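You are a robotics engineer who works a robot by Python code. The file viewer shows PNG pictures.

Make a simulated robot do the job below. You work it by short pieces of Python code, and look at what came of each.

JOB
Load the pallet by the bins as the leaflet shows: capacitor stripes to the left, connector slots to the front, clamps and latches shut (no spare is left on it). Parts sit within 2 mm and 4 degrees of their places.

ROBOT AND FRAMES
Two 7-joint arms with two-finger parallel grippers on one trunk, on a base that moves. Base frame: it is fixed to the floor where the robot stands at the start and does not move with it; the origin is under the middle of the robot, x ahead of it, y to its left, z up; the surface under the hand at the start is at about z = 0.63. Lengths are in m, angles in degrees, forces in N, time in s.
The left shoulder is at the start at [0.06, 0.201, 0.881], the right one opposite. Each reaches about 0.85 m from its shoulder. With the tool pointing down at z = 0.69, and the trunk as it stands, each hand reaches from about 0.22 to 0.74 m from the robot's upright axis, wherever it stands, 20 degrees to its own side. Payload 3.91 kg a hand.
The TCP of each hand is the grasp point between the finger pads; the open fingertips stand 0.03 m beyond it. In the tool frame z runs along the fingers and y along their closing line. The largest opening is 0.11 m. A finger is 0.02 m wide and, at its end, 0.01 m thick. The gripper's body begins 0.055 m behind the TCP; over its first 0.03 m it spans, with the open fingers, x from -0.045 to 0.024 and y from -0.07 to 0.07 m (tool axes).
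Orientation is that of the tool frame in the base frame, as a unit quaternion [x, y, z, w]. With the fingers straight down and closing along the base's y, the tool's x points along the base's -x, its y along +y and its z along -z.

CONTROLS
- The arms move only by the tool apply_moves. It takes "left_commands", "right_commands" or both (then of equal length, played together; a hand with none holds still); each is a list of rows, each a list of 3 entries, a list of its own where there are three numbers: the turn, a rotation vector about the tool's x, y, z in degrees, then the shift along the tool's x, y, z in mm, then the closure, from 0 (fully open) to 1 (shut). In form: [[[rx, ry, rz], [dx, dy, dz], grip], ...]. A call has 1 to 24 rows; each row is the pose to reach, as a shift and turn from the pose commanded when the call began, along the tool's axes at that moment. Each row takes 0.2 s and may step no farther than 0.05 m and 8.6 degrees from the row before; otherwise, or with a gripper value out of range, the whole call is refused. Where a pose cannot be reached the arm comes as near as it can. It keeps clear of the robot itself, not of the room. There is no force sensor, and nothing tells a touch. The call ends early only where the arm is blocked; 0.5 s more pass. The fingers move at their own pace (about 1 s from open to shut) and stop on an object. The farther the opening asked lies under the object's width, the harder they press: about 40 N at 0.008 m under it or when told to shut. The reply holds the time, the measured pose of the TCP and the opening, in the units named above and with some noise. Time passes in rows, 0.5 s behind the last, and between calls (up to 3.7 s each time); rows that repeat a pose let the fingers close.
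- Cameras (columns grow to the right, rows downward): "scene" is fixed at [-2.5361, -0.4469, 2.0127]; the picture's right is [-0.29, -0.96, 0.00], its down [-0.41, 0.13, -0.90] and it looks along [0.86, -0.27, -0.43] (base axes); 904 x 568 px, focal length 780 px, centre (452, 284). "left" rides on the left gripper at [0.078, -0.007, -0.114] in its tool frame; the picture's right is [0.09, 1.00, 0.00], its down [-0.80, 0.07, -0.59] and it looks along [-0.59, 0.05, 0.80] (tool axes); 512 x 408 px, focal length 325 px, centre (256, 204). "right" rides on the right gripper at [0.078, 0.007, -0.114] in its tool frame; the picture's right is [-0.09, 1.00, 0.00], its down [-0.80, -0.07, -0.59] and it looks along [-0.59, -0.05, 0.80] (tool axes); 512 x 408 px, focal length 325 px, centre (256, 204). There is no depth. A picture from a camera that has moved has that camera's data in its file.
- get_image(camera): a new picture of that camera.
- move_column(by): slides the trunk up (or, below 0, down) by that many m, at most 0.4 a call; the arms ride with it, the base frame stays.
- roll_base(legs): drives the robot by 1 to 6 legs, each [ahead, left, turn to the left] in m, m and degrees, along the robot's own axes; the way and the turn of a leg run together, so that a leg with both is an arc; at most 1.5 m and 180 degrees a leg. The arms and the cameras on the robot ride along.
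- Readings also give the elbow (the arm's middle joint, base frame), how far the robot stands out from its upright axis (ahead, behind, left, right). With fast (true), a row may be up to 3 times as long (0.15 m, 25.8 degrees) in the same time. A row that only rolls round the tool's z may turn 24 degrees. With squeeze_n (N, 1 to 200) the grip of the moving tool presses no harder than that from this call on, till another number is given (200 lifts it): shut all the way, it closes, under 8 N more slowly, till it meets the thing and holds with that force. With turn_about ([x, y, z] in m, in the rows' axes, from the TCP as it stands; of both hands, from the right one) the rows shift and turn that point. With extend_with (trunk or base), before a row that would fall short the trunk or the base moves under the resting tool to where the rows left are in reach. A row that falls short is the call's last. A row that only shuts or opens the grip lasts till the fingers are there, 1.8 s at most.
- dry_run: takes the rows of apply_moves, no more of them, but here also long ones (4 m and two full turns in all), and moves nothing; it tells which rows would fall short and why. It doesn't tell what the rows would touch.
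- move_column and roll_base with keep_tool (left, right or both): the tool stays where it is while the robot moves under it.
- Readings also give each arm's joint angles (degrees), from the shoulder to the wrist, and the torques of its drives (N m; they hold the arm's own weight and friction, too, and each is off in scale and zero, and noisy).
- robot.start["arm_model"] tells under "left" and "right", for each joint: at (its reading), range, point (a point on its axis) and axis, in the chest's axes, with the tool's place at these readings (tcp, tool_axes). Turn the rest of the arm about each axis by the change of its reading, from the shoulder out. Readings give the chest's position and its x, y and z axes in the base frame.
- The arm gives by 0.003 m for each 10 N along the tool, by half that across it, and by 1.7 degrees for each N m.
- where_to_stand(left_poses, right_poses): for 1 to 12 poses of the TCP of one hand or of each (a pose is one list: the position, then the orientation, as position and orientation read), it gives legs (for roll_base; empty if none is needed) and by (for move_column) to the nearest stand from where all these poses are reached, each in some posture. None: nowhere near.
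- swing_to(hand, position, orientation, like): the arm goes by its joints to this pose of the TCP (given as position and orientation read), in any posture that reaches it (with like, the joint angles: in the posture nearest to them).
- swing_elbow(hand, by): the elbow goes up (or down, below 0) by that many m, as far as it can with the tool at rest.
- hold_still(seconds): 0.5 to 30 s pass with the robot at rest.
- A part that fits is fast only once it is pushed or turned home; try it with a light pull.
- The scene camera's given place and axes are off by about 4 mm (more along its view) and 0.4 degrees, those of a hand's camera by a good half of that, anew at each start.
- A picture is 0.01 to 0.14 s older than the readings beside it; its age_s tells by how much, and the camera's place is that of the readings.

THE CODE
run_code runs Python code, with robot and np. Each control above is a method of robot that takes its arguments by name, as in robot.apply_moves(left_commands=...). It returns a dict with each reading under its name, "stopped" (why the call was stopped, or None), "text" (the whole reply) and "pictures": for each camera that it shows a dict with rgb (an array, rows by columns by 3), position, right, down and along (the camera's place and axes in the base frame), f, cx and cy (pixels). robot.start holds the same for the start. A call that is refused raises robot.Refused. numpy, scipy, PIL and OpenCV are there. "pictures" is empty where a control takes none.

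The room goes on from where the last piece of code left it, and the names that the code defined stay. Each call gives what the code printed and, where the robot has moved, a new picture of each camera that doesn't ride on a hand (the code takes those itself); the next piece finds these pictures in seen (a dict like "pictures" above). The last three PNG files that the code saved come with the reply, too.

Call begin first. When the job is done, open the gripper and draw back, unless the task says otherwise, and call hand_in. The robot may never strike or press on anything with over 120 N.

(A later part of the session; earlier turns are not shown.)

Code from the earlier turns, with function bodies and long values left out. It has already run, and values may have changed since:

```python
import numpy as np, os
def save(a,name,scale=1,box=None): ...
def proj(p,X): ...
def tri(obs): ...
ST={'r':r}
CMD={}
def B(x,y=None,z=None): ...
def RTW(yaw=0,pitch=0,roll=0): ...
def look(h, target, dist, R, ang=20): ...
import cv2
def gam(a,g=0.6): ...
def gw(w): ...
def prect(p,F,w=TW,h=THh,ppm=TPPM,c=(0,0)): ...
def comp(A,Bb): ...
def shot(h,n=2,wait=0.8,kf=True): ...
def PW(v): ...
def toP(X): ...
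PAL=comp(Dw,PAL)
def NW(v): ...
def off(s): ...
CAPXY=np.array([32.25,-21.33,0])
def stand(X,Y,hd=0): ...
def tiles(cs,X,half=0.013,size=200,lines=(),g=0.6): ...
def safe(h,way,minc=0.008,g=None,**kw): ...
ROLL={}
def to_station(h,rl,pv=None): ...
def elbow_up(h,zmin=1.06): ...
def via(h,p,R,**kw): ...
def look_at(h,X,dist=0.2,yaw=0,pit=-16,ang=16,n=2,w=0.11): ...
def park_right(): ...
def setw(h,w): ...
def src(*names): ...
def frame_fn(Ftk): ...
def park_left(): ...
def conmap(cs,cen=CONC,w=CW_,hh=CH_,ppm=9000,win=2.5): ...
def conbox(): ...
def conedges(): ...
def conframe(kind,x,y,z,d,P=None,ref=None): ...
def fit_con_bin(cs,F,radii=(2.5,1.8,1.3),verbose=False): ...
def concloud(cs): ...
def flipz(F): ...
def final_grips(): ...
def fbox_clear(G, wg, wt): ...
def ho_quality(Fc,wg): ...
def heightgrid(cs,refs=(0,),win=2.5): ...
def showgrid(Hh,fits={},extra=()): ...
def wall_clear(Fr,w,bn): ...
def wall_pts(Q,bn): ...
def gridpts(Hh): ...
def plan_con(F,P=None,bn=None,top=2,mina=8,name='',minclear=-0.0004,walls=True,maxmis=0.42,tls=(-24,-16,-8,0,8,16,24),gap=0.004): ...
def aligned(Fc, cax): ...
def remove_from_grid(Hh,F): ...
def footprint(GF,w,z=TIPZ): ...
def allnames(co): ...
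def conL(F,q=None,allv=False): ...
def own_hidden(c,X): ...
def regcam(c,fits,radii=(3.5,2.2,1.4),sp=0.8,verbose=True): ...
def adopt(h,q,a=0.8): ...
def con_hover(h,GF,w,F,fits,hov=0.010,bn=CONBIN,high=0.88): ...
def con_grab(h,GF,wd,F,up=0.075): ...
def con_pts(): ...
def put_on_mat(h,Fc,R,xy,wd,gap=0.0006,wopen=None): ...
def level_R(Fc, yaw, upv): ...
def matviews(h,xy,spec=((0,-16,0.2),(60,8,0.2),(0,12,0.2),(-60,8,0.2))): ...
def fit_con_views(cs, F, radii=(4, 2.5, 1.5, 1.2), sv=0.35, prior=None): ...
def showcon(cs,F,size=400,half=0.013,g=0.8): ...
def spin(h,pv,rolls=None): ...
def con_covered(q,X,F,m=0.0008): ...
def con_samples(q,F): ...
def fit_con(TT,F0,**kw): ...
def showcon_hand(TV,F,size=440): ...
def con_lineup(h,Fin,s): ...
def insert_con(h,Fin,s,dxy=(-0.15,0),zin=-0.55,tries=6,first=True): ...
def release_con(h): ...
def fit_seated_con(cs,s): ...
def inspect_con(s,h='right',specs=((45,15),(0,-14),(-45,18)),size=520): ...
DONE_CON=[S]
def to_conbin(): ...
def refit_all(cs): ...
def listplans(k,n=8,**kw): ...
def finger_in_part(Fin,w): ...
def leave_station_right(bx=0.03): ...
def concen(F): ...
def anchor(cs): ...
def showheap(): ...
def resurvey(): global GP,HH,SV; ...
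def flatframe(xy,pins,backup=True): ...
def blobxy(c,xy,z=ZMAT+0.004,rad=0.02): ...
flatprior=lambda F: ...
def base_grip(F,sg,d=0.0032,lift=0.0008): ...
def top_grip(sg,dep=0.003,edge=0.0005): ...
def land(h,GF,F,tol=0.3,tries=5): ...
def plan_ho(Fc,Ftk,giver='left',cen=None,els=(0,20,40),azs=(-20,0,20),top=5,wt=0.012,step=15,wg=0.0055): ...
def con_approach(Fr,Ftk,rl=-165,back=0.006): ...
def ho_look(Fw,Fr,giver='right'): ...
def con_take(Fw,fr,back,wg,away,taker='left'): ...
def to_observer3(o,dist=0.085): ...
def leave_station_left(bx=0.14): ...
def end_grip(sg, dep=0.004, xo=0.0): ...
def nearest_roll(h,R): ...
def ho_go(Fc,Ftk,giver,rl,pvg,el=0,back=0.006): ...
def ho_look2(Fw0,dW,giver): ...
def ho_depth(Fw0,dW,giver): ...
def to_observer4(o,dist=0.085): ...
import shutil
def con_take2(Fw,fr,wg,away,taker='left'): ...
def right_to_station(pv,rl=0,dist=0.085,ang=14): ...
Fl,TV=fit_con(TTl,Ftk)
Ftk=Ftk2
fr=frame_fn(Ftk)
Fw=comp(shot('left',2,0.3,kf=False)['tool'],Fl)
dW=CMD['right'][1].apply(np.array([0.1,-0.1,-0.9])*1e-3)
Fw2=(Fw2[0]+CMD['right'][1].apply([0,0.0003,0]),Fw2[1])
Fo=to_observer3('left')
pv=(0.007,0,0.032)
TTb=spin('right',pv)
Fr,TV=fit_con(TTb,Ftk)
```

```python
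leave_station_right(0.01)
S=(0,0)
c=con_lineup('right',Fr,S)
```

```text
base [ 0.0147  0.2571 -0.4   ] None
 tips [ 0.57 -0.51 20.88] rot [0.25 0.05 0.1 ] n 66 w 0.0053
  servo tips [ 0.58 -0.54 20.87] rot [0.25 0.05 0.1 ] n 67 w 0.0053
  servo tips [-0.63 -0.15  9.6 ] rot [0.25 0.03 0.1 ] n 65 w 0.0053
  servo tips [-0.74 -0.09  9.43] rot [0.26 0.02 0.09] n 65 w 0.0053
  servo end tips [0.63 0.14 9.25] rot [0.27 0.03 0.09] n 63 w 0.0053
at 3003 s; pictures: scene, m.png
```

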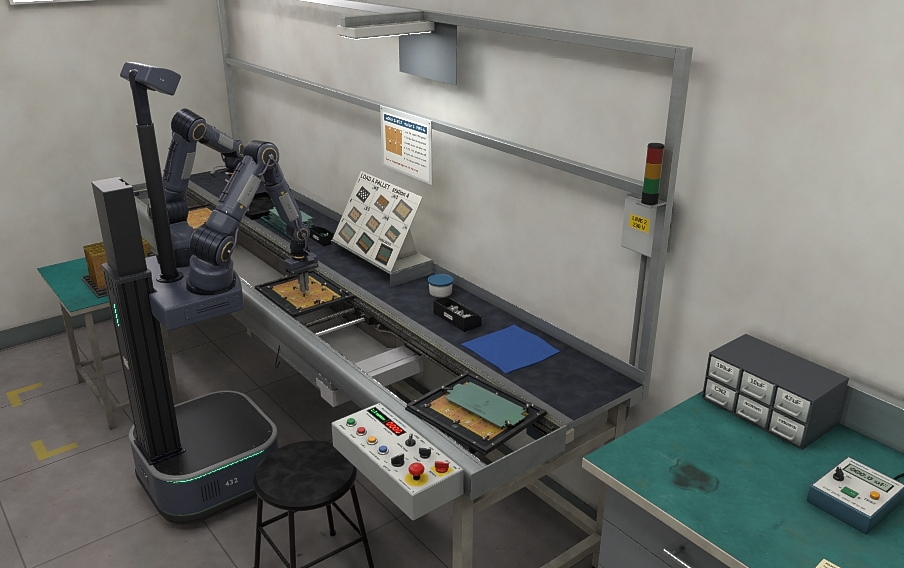

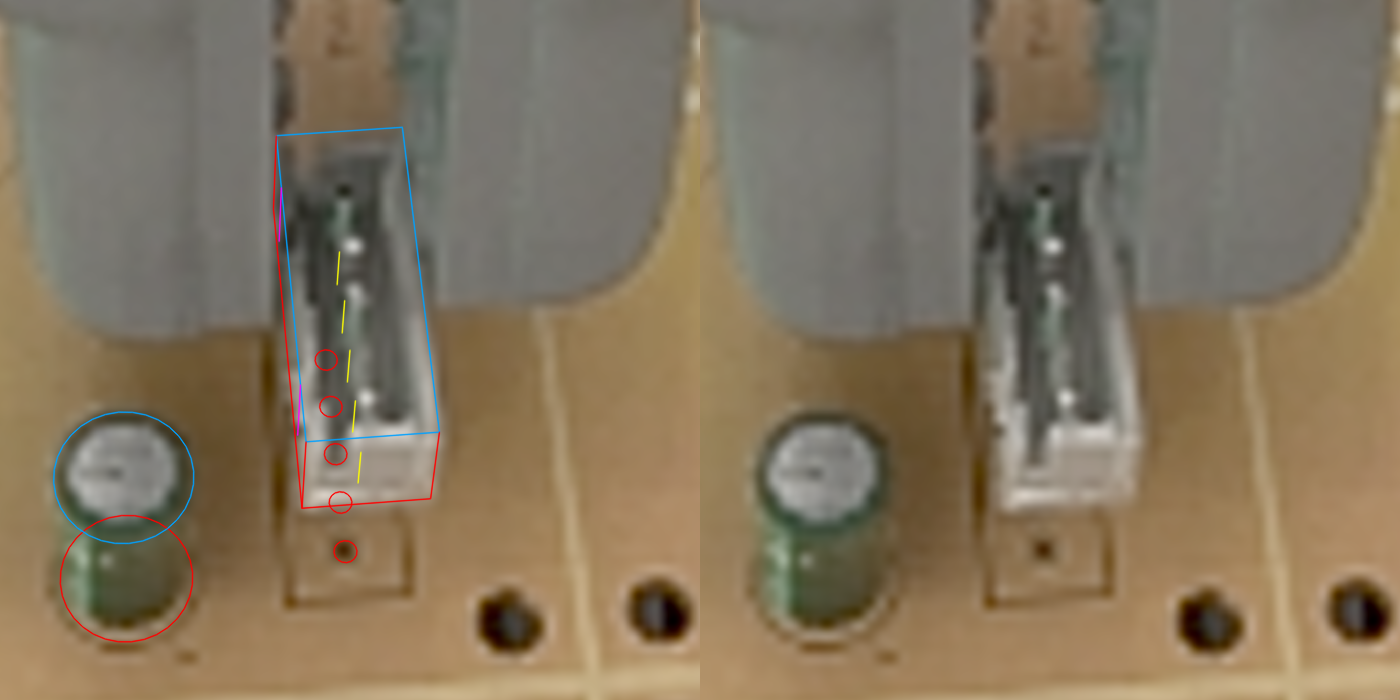

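```python
ok,e=insert_con('right',Fr,S,dxy=(-0.1,-0.1))
```

```text
feed 2.5 tips [-0.02 -0.44  2.29] rot [0.26 0.01 0.09] n 61 w 0.0053
     torques [-6.83, -14.08, -1.01, -2.91, -0.04, -0.15, -0.09]
  up   tips [ 0.63 -0.28  0.71] rot [0.27 0.01 0.1 ] n 60 w 0.0053
  peck tips [ 0.15 -0.07 -1.87] rot [0.27 0.02 0.11] n 59 w 0.0053
feed -2.3 tips [ 0.06  0.27 -3.04] rot [0.26 0.01 0.1 ] n 59 w 0.0053
     torques [-6.84, -13.96, -1.03, -3.05, -0.04, -0.26, -0.1]
feed -3.4 tips [ 0.06 -0.26 -3.33] rot [0.27 0.01 0.11] n 59 w 0.0053
     torques [-6.63, -13.37, -0.95, -2.42, -0.04, -0.05, -0.08]
feed -4.4 tips [ 0.07 -0.29 -3.34] rot [ 0.38 -0.01  0.12] n 59 w 0.0053
     torques [-6.16, -12.04, -0.75, -1.69, -0.02, 0.13, -0.09]
True
at 3010 s; pictures: scene, m.png
```

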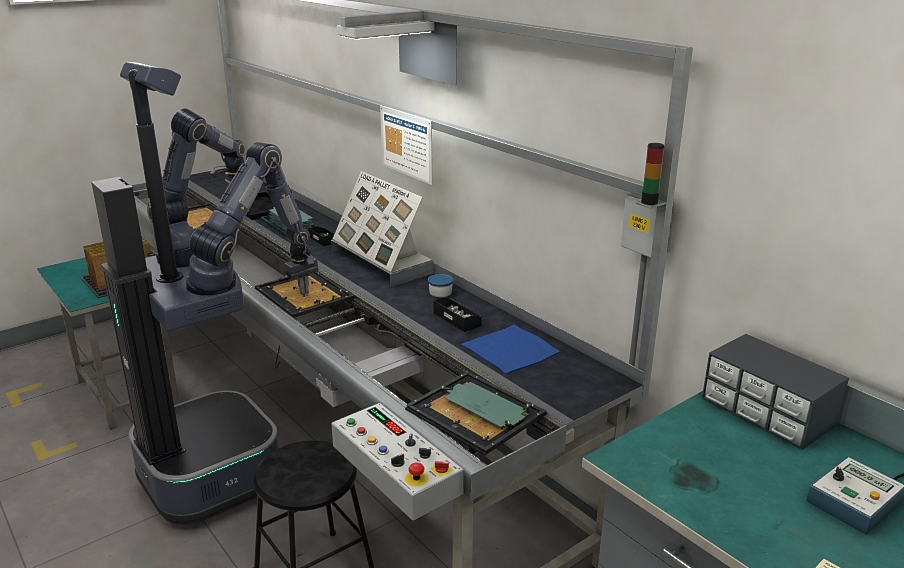

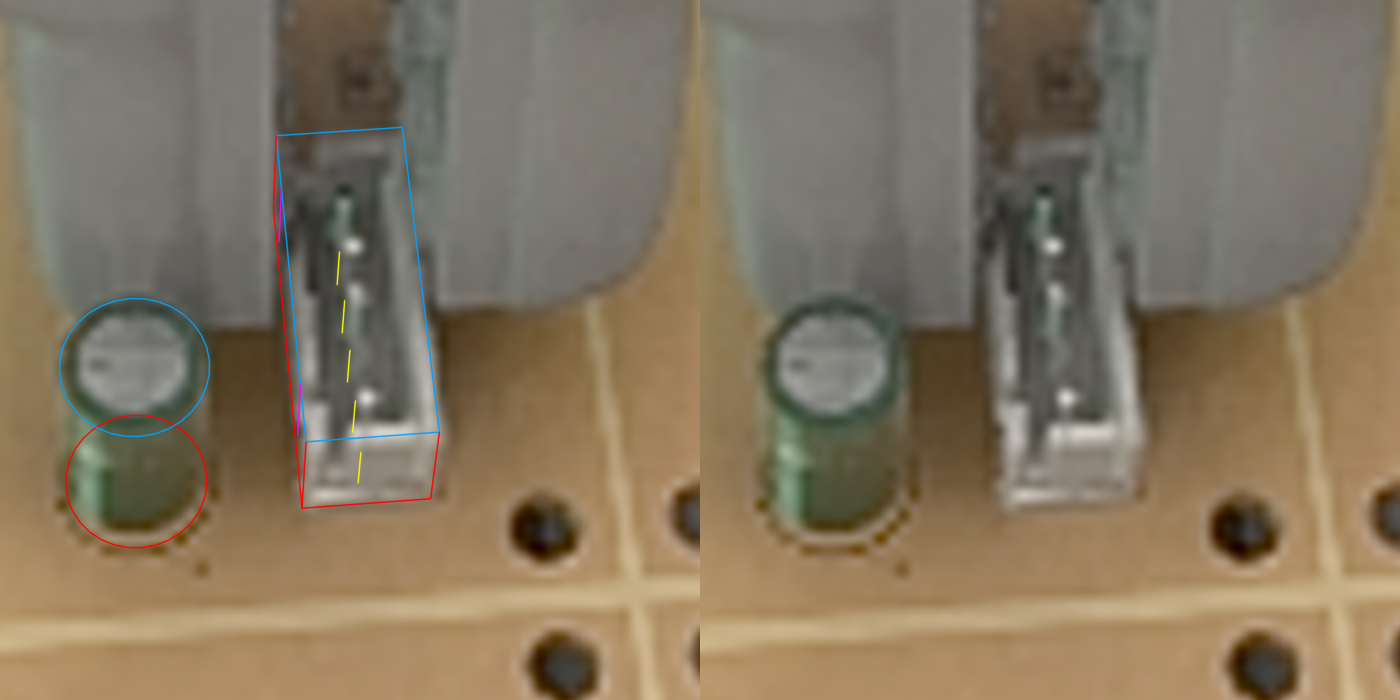

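```python
release_con('right'); cs=inspect_con(S,'right'); DONE_CON.append(S); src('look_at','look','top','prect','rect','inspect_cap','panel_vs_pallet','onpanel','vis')
```

```text
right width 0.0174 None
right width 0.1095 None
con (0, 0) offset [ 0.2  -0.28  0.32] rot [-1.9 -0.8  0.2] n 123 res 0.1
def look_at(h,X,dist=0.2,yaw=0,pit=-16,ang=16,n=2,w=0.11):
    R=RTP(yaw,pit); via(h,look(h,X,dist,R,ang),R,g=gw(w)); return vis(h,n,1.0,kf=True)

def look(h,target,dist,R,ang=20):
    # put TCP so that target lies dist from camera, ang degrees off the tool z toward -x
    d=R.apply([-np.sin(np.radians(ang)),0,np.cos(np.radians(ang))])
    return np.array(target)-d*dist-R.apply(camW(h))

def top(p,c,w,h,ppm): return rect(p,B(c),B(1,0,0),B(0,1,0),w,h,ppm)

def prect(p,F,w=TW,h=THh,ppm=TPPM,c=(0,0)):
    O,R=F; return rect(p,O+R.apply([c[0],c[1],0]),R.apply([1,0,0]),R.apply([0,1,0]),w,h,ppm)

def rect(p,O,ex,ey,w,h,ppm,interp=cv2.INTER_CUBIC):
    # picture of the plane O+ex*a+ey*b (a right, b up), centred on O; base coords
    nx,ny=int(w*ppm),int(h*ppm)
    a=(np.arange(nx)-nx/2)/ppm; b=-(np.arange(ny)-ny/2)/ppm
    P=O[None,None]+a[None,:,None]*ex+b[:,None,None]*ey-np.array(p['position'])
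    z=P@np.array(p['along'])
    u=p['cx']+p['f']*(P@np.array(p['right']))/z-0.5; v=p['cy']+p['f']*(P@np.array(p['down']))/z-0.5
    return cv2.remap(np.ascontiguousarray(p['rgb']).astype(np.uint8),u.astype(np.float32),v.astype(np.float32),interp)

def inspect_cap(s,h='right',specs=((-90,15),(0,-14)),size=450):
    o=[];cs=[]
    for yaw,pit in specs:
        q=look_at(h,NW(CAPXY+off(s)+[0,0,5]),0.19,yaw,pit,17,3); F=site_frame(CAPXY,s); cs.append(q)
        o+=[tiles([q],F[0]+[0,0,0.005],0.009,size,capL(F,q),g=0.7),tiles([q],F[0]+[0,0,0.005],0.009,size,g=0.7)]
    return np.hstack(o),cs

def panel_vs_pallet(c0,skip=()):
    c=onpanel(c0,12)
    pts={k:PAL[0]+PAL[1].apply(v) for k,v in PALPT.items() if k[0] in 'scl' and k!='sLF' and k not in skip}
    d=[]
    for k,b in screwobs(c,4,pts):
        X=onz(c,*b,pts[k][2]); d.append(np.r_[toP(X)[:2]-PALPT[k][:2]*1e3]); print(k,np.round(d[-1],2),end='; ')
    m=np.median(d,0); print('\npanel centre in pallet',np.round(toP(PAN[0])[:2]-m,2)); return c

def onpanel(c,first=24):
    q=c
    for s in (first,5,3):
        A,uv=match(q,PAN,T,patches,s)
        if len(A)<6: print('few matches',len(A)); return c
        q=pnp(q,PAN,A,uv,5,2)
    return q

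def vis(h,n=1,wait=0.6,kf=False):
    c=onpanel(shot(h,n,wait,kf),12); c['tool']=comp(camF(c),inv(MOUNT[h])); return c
at 3025 s; pictures: scene, m2.png
```

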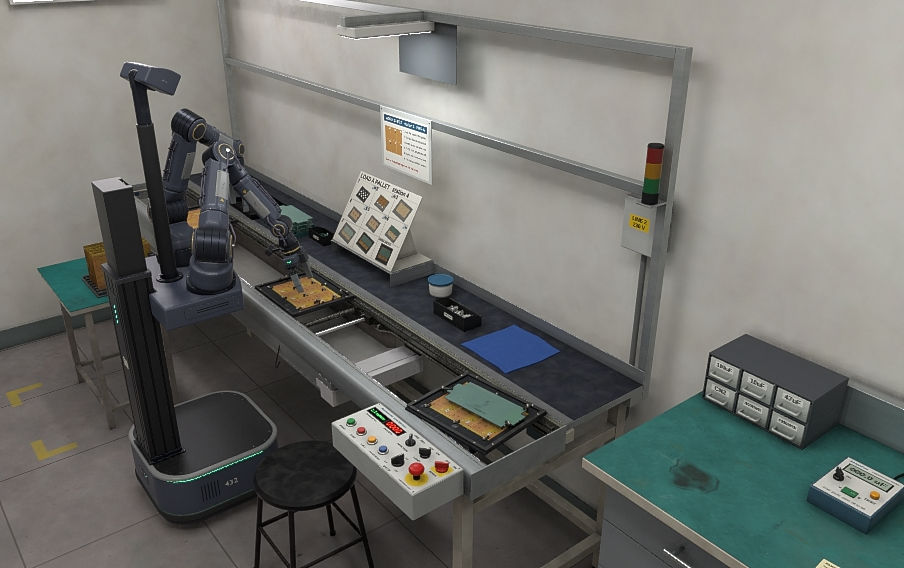

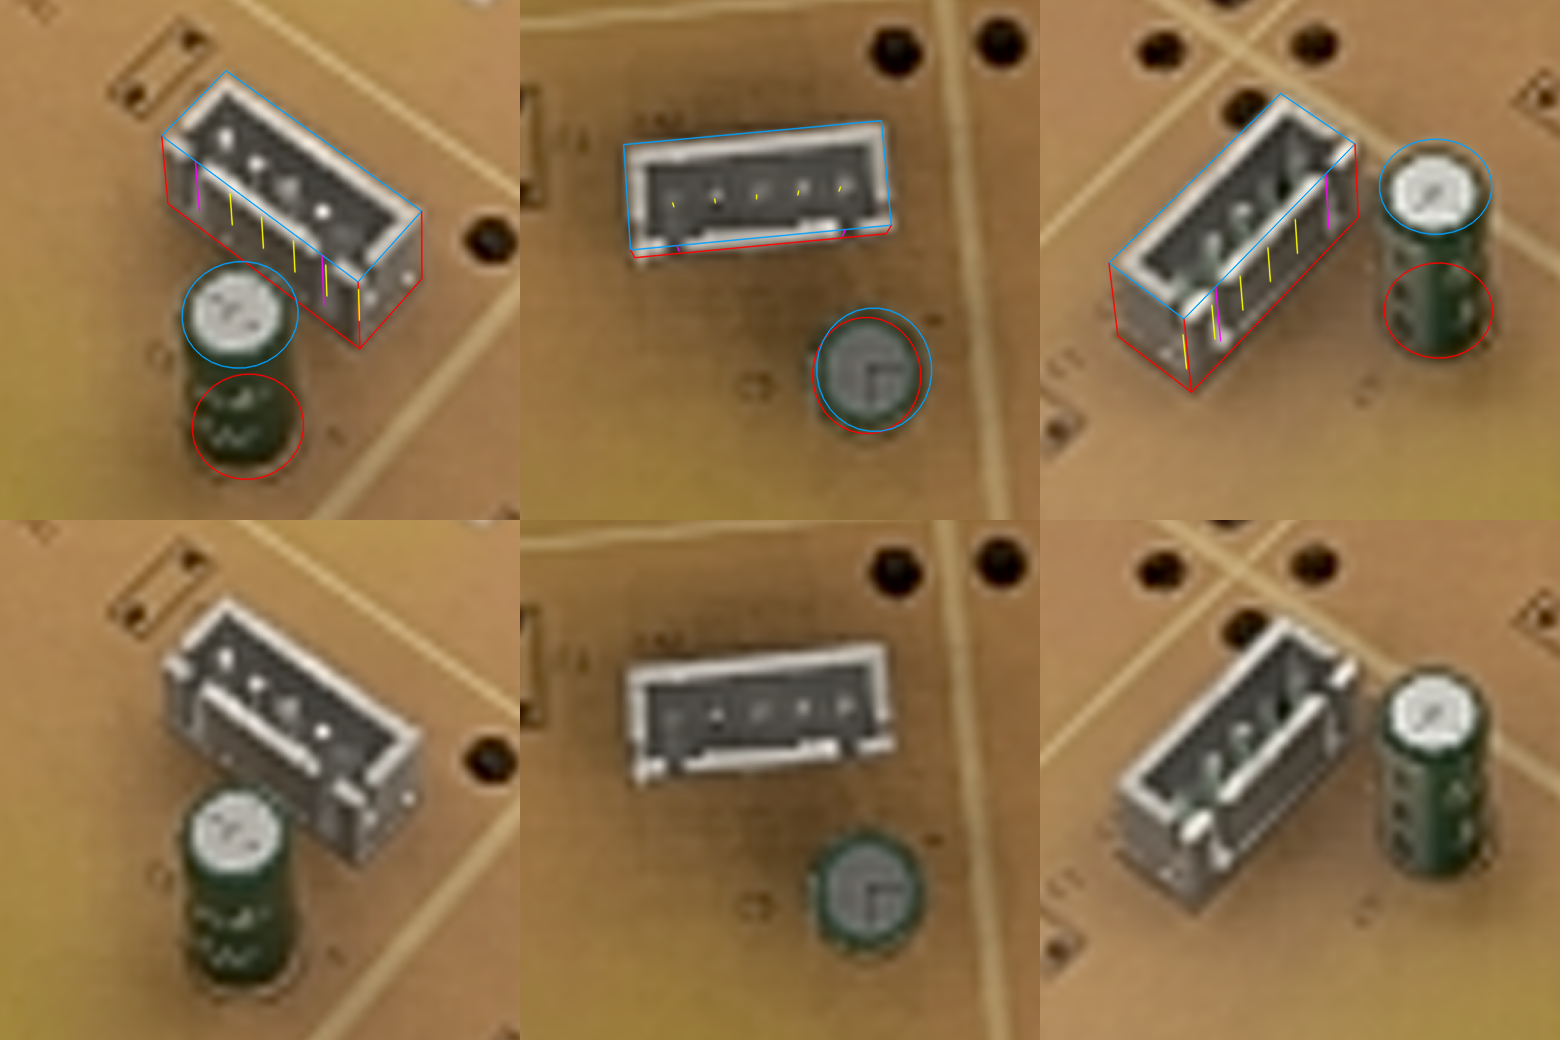

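```python
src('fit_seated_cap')
rows=[[],[]]; FINAL={}
for s in [(-1,0),(0,0),(1,0),(1,1),(0,1),(-1,1)]:
    q=look_at('right',NW(CAPXY+off(s)+[0,3,5]),0.19,-80,15,17,3); FINAL[s]=[q]
for s in [(-1,1),(0,1),(1,1),(1,0),(0,0),(-1,0)]:
    q=look_at('right',NW(CAPXY+off(s)+[0,3,5]),0.19,0,5,17,3); FINAL[s].append(q)
order=[(-1,1),(0,1),(1,1),(-1,0),(0,0),(1,0)]
def site_tile(s,i): return tiles([FINAL[s][i]],NW(CAPXY+off(s)+[-2,5,5]),0.014,440,g=0.7)
save(np.vstack([np.hstack([site_tile(s,0) for s in order[:3]]),np.hstack([site_tile(s,0) for s in order[3:]])]),'m.png')
save(np.vstack([np.hstack([site_tile(s,1) for s in order[:3]]),np.hstack([site_tile(s,1) for s in order[3:]])]),'m2.png')
for s in order: fit_seated_con(FINAL[s],s)
```

```text
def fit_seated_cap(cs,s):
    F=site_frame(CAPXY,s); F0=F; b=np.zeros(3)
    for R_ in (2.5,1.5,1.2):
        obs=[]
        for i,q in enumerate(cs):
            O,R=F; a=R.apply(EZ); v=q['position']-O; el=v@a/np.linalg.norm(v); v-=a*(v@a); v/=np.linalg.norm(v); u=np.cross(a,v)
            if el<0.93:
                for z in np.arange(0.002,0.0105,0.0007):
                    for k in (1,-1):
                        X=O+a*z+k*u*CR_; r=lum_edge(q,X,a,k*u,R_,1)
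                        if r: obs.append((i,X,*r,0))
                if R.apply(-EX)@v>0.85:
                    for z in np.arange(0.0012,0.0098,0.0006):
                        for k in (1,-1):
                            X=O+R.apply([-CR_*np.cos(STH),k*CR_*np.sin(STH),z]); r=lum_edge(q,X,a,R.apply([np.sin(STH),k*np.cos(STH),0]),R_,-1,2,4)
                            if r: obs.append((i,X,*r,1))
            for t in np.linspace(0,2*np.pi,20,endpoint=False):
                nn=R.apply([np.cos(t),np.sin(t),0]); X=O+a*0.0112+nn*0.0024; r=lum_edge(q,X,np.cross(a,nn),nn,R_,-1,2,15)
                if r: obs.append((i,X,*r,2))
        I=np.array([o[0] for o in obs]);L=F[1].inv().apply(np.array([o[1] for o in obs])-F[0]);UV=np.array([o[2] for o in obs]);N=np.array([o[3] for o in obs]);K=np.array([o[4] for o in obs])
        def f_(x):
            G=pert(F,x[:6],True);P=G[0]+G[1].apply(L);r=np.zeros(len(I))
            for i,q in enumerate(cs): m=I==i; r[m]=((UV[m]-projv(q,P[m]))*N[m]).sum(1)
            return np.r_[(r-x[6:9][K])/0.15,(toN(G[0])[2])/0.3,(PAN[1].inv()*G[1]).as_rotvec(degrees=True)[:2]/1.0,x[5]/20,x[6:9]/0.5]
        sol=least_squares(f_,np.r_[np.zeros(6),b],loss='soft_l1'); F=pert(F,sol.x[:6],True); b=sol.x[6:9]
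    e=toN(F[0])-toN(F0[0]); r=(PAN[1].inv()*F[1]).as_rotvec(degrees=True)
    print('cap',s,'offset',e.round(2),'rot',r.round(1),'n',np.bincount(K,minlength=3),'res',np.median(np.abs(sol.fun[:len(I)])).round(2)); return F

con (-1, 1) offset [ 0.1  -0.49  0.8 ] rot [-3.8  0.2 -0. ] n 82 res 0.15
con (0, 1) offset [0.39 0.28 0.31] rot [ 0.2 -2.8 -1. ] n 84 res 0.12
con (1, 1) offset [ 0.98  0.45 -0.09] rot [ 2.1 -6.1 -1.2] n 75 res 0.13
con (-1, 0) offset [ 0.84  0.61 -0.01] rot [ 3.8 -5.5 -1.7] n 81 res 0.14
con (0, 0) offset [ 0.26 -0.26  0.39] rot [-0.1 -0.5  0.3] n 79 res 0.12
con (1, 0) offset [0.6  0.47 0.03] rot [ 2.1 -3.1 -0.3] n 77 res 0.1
at 3056 s; pictures: scene, m.png, m2.png
```

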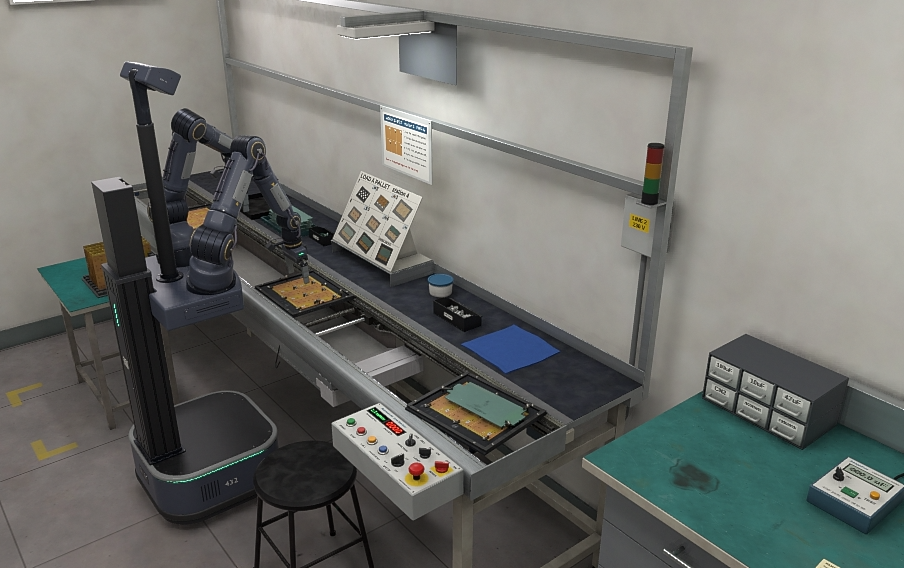

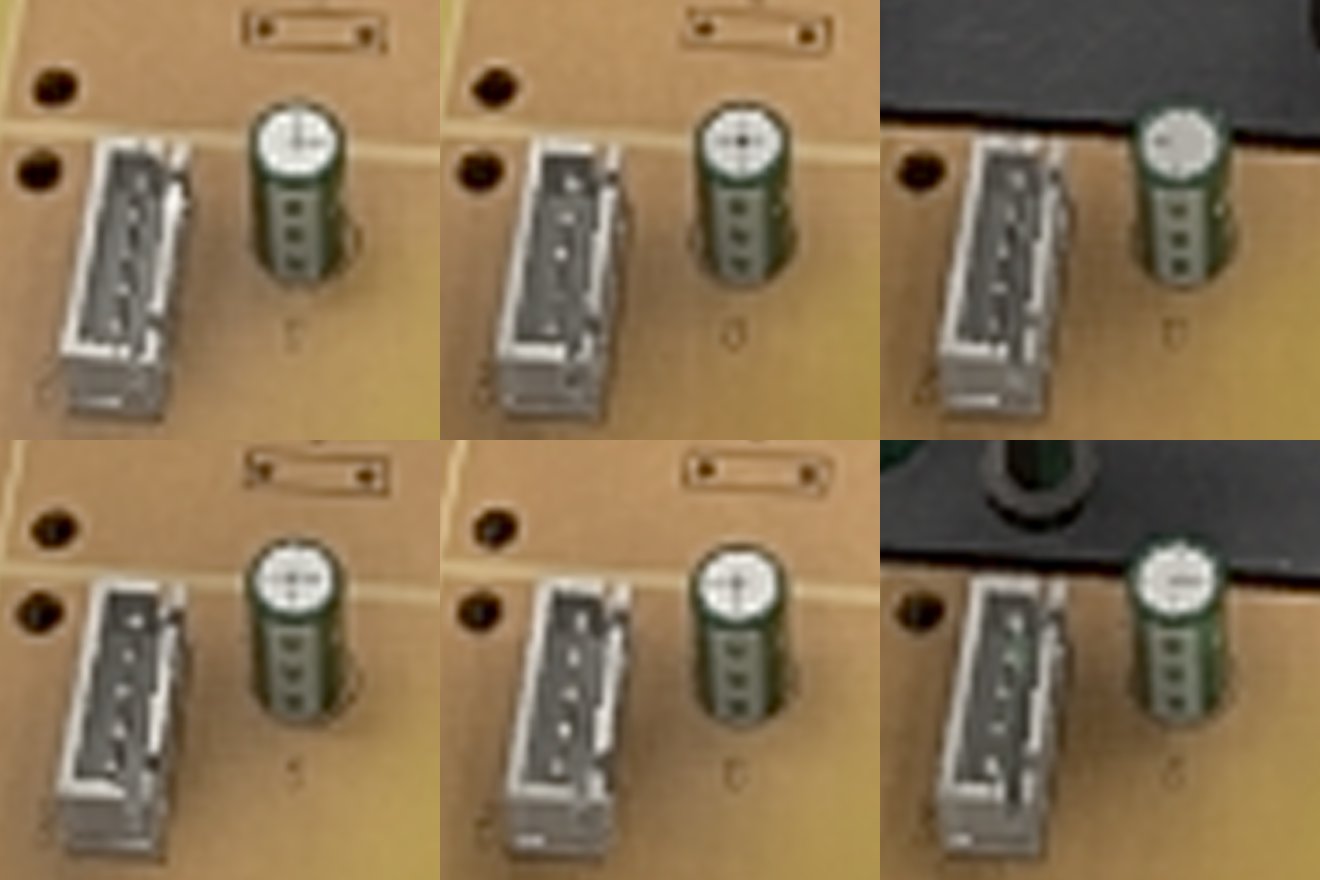

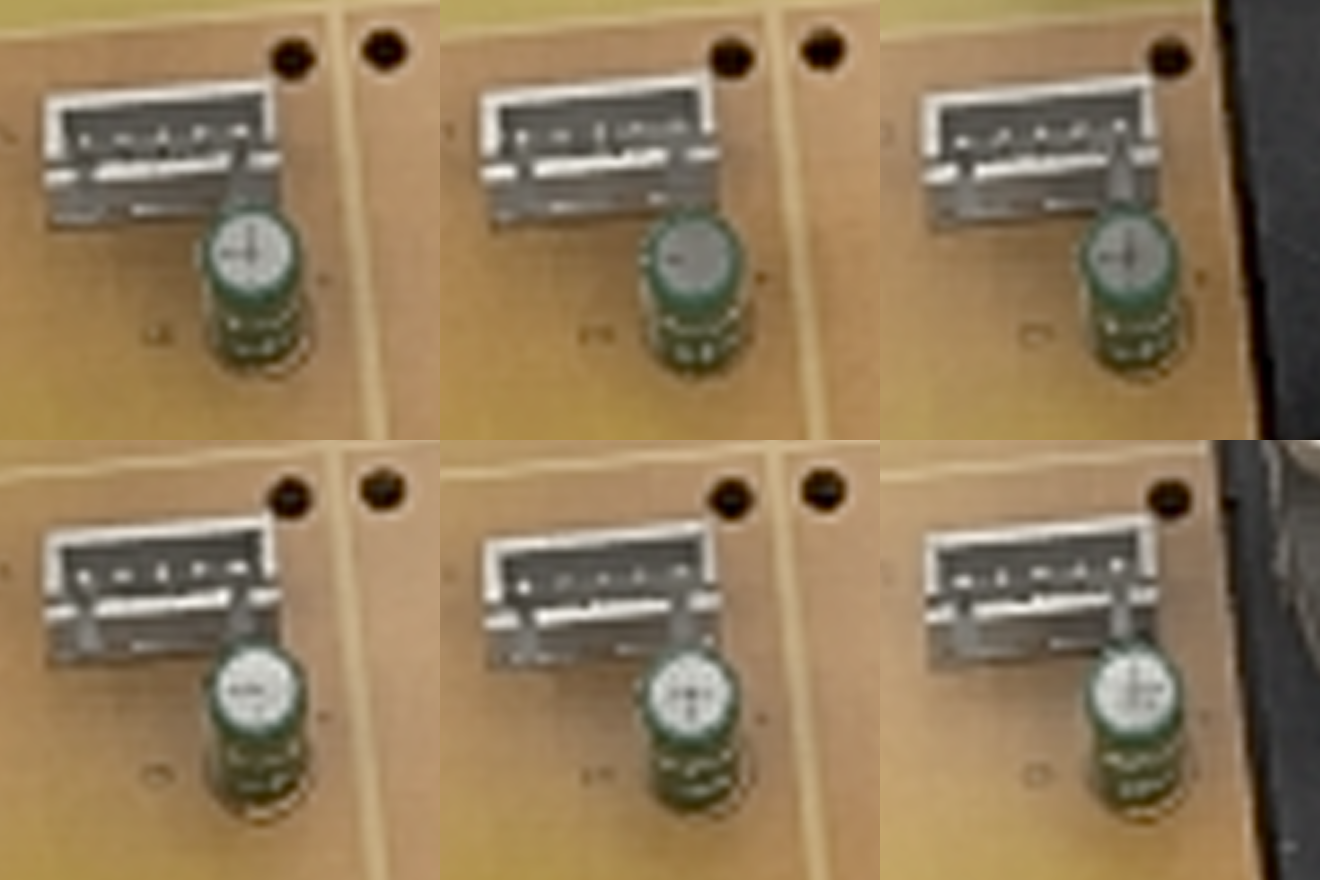

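```python
OV=[look_at('right',PW((0,0,0)),0.42,0,-5,12,3)]
for X,yaw,pit in (((120,25,5),0,0),((120,25,5),70,10),((120,25,5),-70,15),((-115,20,5),-70,10),((-115,20,5),0,0),((-115,20,5),60,15)):
    OV.append(look_at('right',PW(X),0.22,yaw,pit,15,3))
a=prect(OV[0],PAL,0.33,0.27,4800); save(gam(a,0.7).astype(np.uint8),'m.png')
save(np.vstack([np.hstack([tiles([c],PW((124,25,8)),0.05,600,g=0.55) for c in OV[1:4]]),np.hstack([tiles([c],PW((-120,15,8)),0.05,600,g=0.55) for c in OV[4:7]])]),'m2.png')
```

```text
at 3080 s; pictures: scene, m.png, m2.png
```

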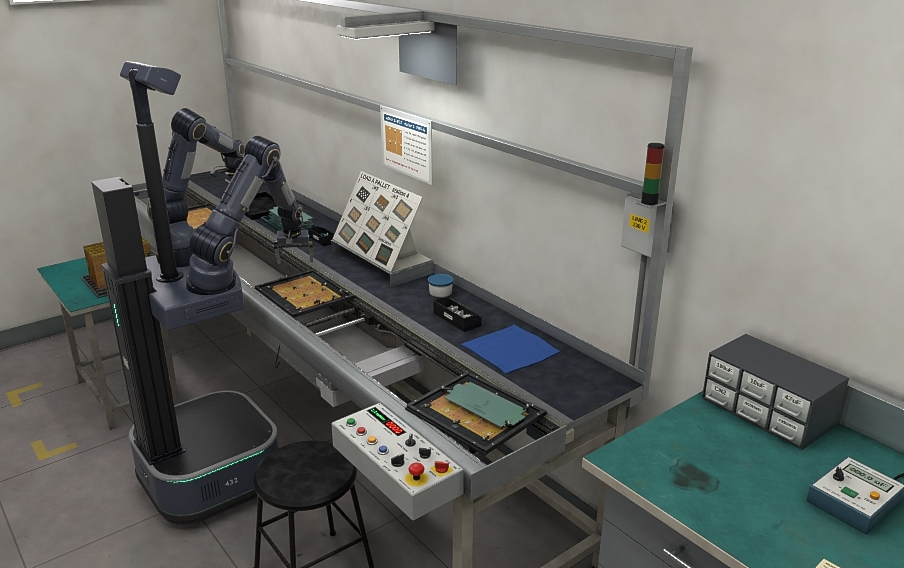

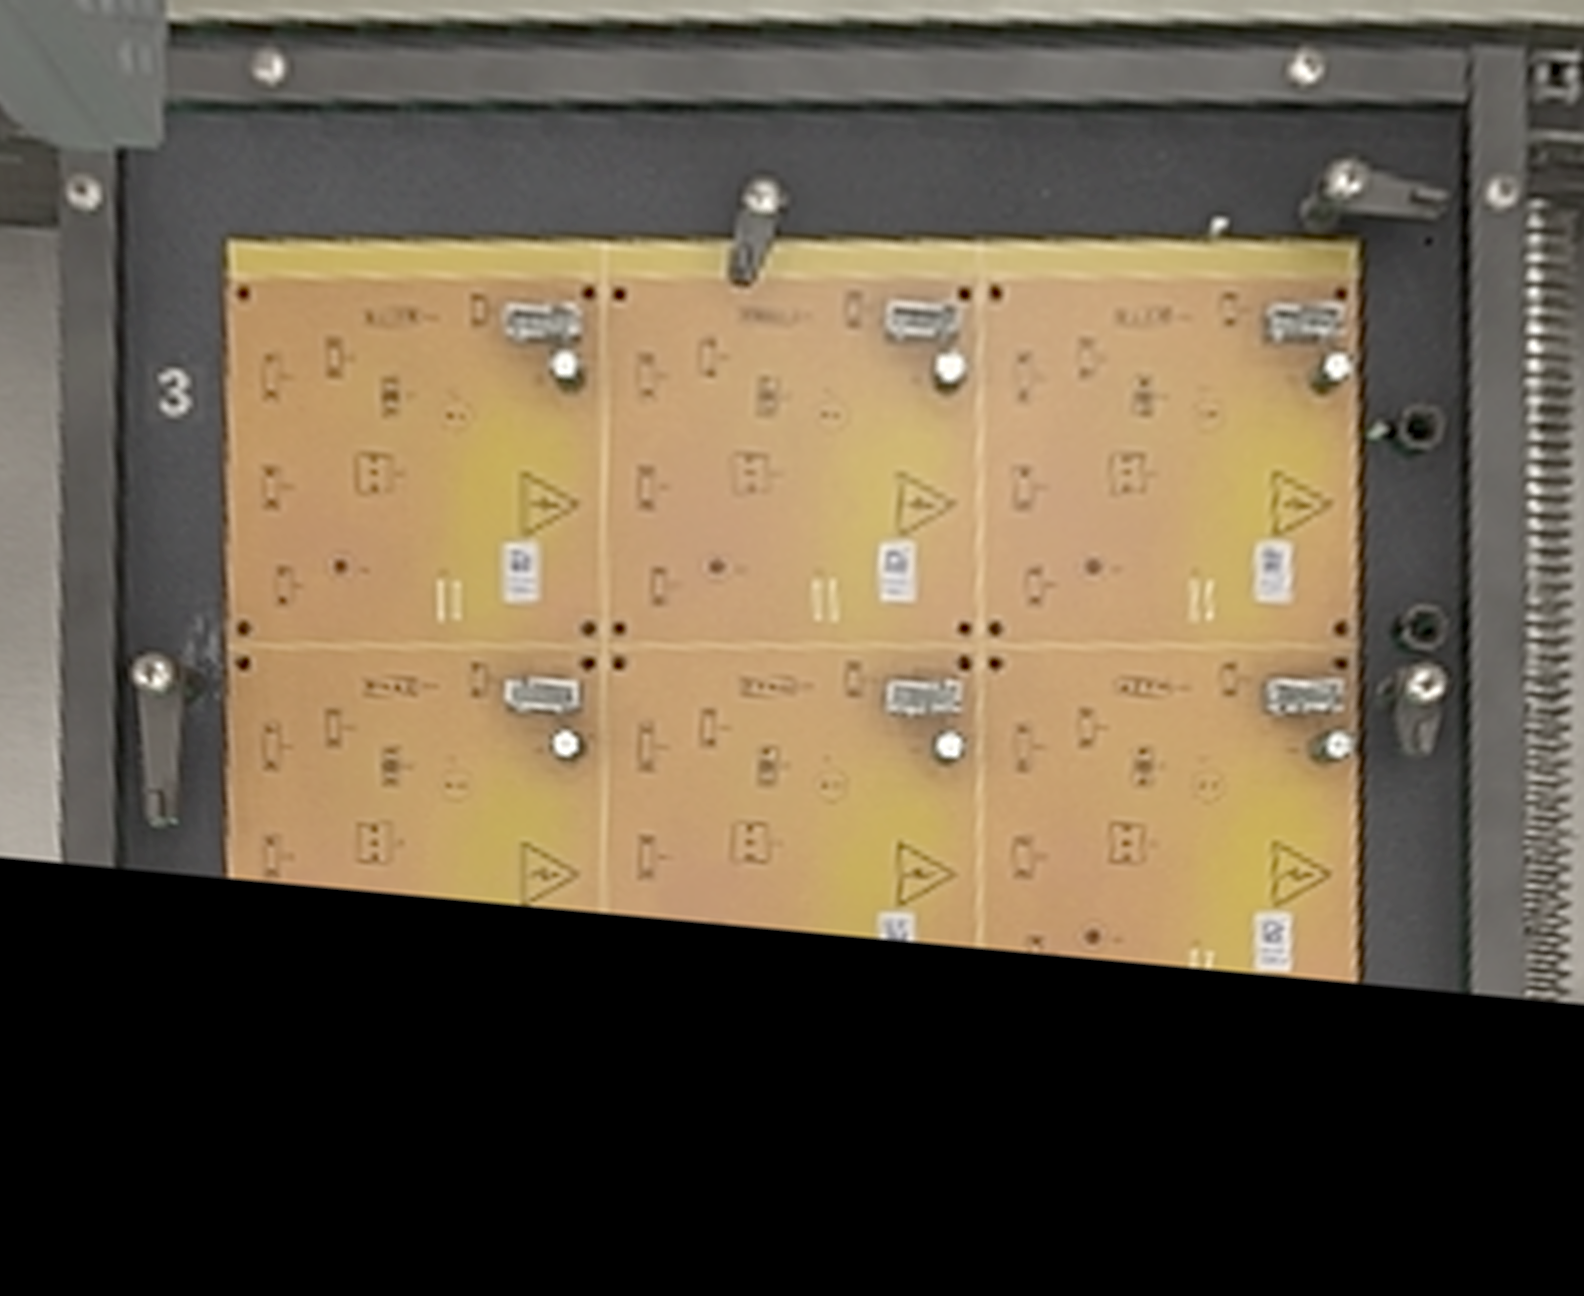

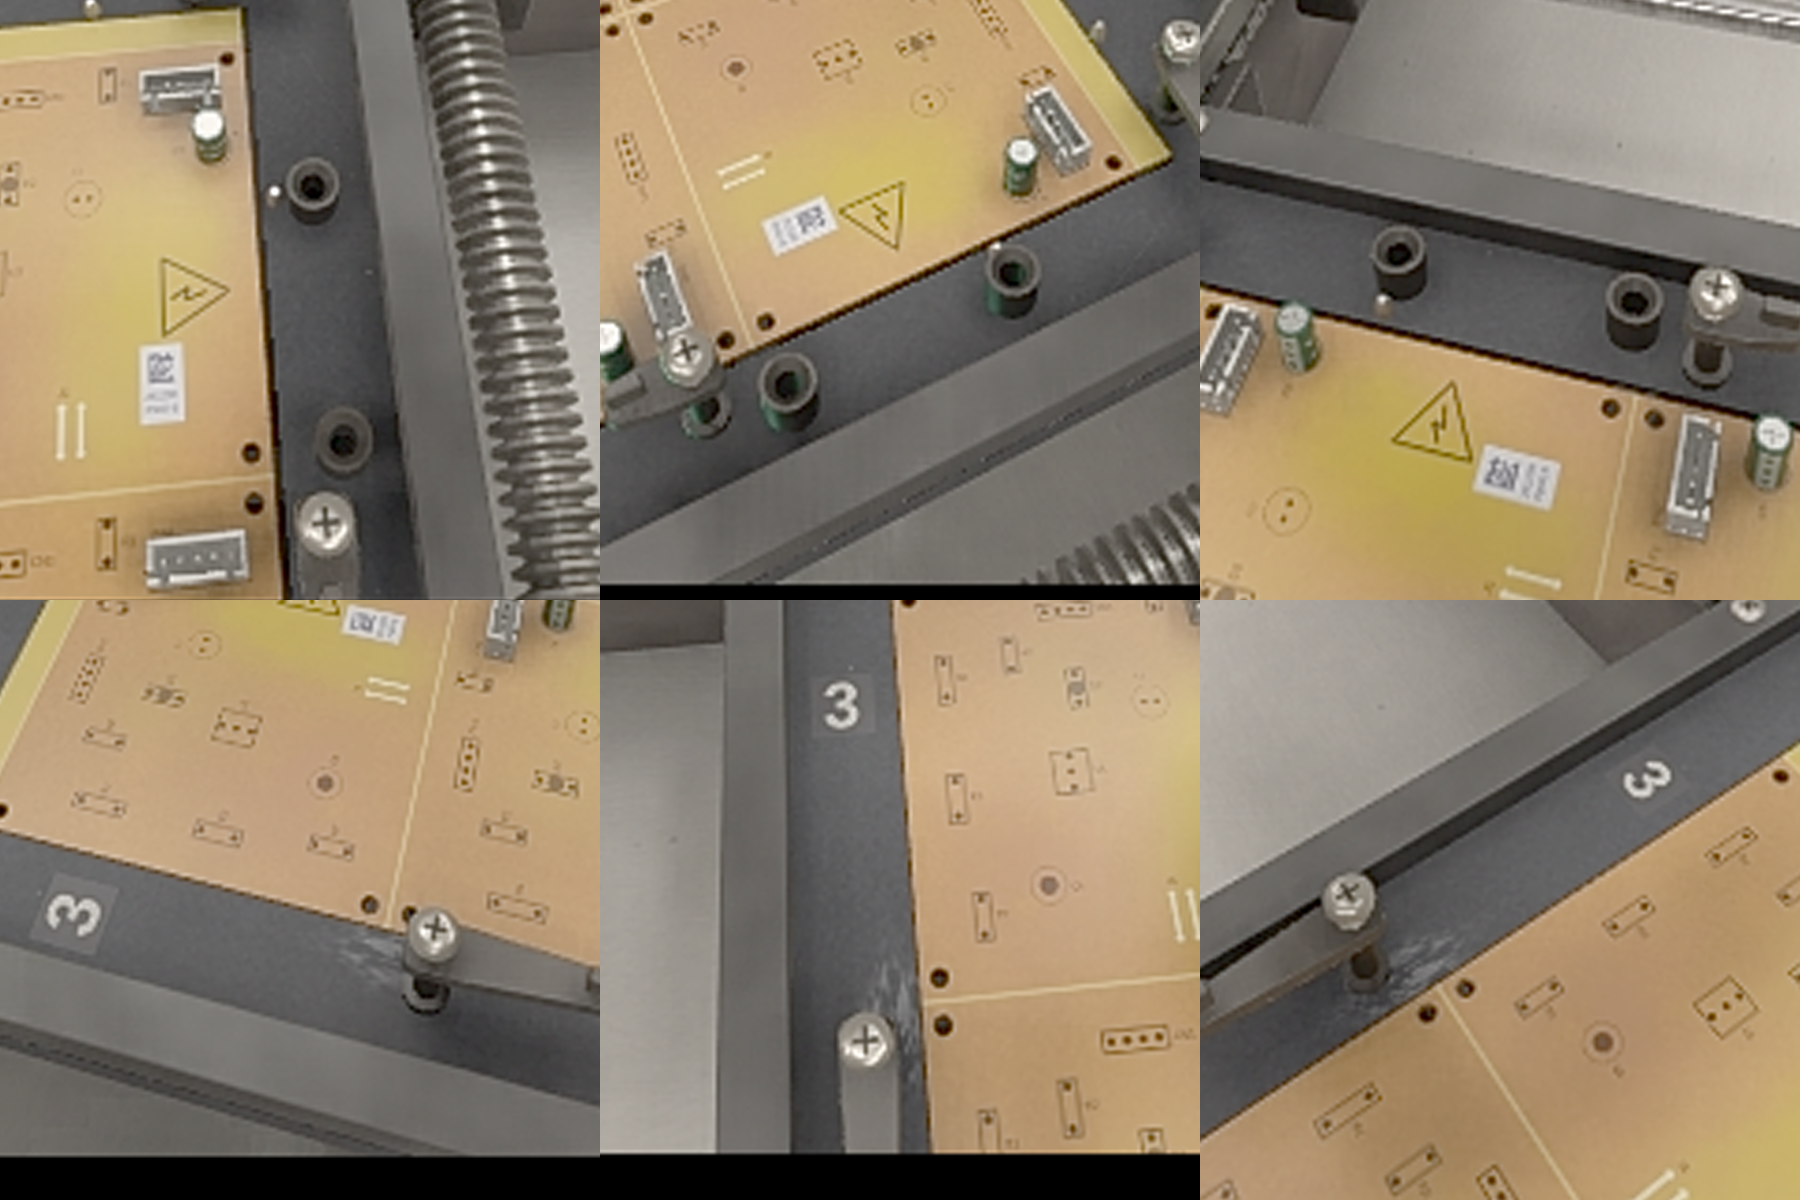

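```python
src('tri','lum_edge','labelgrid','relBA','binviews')
def tilepx(c,X,half,size,u,v):
    d=(X-c['position'])@c['along']; hf=half*c['f']/d; uv=np.array(proj(c,X)); return uv-(np.array([u,v])-size/2)*hf/(size/2)
X=PW((124,25,8))
for nm,pts in (('back',((312,183),(413,270),(198,248))),('front',((343,435),(187,379),(434,297)))):
    ob=[(c,*tilepx(c,X,0.05,600,*p)) for c,p in zip(OV[1:4],pts)]
    r=tri(ob); print(nm,toP(r[0] if isinstance(r,tuple) else r).round(2),r)
```

```text
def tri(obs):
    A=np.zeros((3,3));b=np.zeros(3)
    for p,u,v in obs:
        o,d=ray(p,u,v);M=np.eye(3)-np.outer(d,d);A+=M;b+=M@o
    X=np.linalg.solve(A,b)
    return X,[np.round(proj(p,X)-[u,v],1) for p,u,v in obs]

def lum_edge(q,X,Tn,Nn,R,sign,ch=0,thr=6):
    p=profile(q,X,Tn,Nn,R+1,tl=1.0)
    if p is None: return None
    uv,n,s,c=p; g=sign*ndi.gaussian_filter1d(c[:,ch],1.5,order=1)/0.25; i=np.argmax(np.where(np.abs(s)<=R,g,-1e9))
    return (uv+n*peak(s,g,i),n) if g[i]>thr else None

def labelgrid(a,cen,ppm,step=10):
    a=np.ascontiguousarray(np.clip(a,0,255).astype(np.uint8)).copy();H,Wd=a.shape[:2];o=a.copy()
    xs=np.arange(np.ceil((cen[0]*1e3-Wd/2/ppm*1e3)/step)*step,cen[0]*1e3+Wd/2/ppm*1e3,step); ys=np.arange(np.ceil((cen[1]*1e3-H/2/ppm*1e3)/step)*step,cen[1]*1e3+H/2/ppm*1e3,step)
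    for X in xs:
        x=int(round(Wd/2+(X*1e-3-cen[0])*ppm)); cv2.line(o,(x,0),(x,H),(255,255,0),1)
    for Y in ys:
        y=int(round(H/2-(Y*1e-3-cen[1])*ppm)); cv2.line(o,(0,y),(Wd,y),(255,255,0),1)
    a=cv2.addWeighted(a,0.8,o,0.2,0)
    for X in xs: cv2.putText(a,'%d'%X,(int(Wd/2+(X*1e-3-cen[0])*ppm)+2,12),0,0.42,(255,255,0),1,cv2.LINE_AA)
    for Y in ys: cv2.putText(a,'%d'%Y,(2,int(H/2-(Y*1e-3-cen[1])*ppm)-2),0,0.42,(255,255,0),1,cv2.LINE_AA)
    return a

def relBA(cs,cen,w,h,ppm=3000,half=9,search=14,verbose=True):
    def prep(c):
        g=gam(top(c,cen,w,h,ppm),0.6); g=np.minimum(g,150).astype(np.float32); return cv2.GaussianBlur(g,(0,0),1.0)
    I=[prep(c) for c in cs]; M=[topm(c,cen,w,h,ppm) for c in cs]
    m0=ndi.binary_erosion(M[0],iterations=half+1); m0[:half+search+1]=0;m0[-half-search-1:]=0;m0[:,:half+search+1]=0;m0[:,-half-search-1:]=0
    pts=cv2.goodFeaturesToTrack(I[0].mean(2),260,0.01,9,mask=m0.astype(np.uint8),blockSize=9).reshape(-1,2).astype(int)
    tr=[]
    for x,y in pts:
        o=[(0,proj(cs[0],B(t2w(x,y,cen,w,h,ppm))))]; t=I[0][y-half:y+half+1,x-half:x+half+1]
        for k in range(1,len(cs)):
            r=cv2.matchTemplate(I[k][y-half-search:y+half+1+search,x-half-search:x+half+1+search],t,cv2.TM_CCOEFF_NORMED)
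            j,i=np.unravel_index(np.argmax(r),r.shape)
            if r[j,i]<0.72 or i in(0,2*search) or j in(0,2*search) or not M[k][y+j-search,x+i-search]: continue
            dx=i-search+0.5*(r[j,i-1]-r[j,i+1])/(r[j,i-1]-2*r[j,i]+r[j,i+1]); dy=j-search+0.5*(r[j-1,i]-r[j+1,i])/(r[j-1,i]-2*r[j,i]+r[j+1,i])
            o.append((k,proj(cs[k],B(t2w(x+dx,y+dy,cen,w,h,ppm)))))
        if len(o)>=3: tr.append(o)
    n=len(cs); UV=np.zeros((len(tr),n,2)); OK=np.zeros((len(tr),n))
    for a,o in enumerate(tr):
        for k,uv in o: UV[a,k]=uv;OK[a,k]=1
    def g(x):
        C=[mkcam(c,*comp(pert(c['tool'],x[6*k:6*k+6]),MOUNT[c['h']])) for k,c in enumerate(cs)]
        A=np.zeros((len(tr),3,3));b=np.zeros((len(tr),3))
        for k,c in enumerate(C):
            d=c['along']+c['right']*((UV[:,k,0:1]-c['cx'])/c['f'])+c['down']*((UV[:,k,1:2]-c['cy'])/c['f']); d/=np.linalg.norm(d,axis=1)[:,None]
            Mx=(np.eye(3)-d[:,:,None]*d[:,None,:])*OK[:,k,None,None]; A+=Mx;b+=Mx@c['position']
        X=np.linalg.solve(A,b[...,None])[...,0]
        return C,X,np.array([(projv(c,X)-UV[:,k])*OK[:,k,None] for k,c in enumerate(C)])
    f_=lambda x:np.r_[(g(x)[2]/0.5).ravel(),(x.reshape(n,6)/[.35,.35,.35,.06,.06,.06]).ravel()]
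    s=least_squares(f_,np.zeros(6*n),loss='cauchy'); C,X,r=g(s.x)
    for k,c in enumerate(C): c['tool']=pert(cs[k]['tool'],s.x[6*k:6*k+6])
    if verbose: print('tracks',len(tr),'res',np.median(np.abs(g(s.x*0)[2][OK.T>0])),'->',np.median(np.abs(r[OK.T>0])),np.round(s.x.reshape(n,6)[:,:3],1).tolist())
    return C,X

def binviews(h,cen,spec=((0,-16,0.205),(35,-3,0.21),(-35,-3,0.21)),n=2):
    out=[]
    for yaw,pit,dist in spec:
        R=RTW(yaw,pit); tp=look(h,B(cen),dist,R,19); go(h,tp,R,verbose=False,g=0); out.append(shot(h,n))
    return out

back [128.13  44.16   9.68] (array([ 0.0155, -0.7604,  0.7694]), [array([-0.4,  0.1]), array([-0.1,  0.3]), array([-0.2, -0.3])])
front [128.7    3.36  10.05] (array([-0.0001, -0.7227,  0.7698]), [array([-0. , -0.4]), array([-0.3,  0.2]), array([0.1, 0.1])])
at 3080 s; pictures: none, as the robot has not moved
```

```python
SOCK=np.array([[128.13,44.16,9.8],[128.7,3.36,9.9]])
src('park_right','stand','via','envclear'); print({k:v for k,v in ST['r'].items() if 'stand' in k or 'out' in k})
park_right(); park_left(); stand(-0.12,0.38)
CV=[]
R=RTW(0,-8); via('left',look('left',B(-0.49,0.96,0.82),0.36,R,22),R,g=0); CV.append(shot('left',3))
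save(cv2.resize(gam(CV[0]['rgb'],0.7).astype(np.uint8)[::-1,::-1],None,fx=3,fy=3,interpolation=cv2.INTER_CUBIC),'m.png')
```

```text
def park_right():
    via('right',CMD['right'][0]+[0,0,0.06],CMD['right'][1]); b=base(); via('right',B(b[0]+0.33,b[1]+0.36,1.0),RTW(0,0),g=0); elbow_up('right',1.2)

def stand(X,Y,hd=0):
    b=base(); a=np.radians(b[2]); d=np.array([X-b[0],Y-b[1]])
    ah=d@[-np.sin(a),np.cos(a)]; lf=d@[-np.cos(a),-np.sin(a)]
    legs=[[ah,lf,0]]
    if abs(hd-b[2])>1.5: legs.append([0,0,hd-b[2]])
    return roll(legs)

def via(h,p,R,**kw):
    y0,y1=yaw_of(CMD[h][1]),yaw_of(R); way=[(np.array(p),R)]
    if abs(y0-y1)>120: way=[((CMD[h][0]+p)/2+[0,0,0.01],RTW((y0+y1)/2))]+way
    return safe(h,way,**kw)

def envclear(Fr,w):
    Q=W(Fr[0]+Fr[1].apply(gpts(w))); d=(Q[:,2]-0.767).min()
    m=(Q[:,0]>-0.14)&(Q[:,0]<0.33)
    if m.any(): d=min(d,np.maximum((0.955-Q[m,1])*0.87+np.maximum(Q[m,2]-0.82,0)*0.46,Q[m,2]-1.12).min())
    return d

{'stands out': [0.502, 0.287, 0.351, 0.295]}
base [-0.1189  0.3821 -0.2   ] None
at 3091 s; pictures: scene, m.png
```

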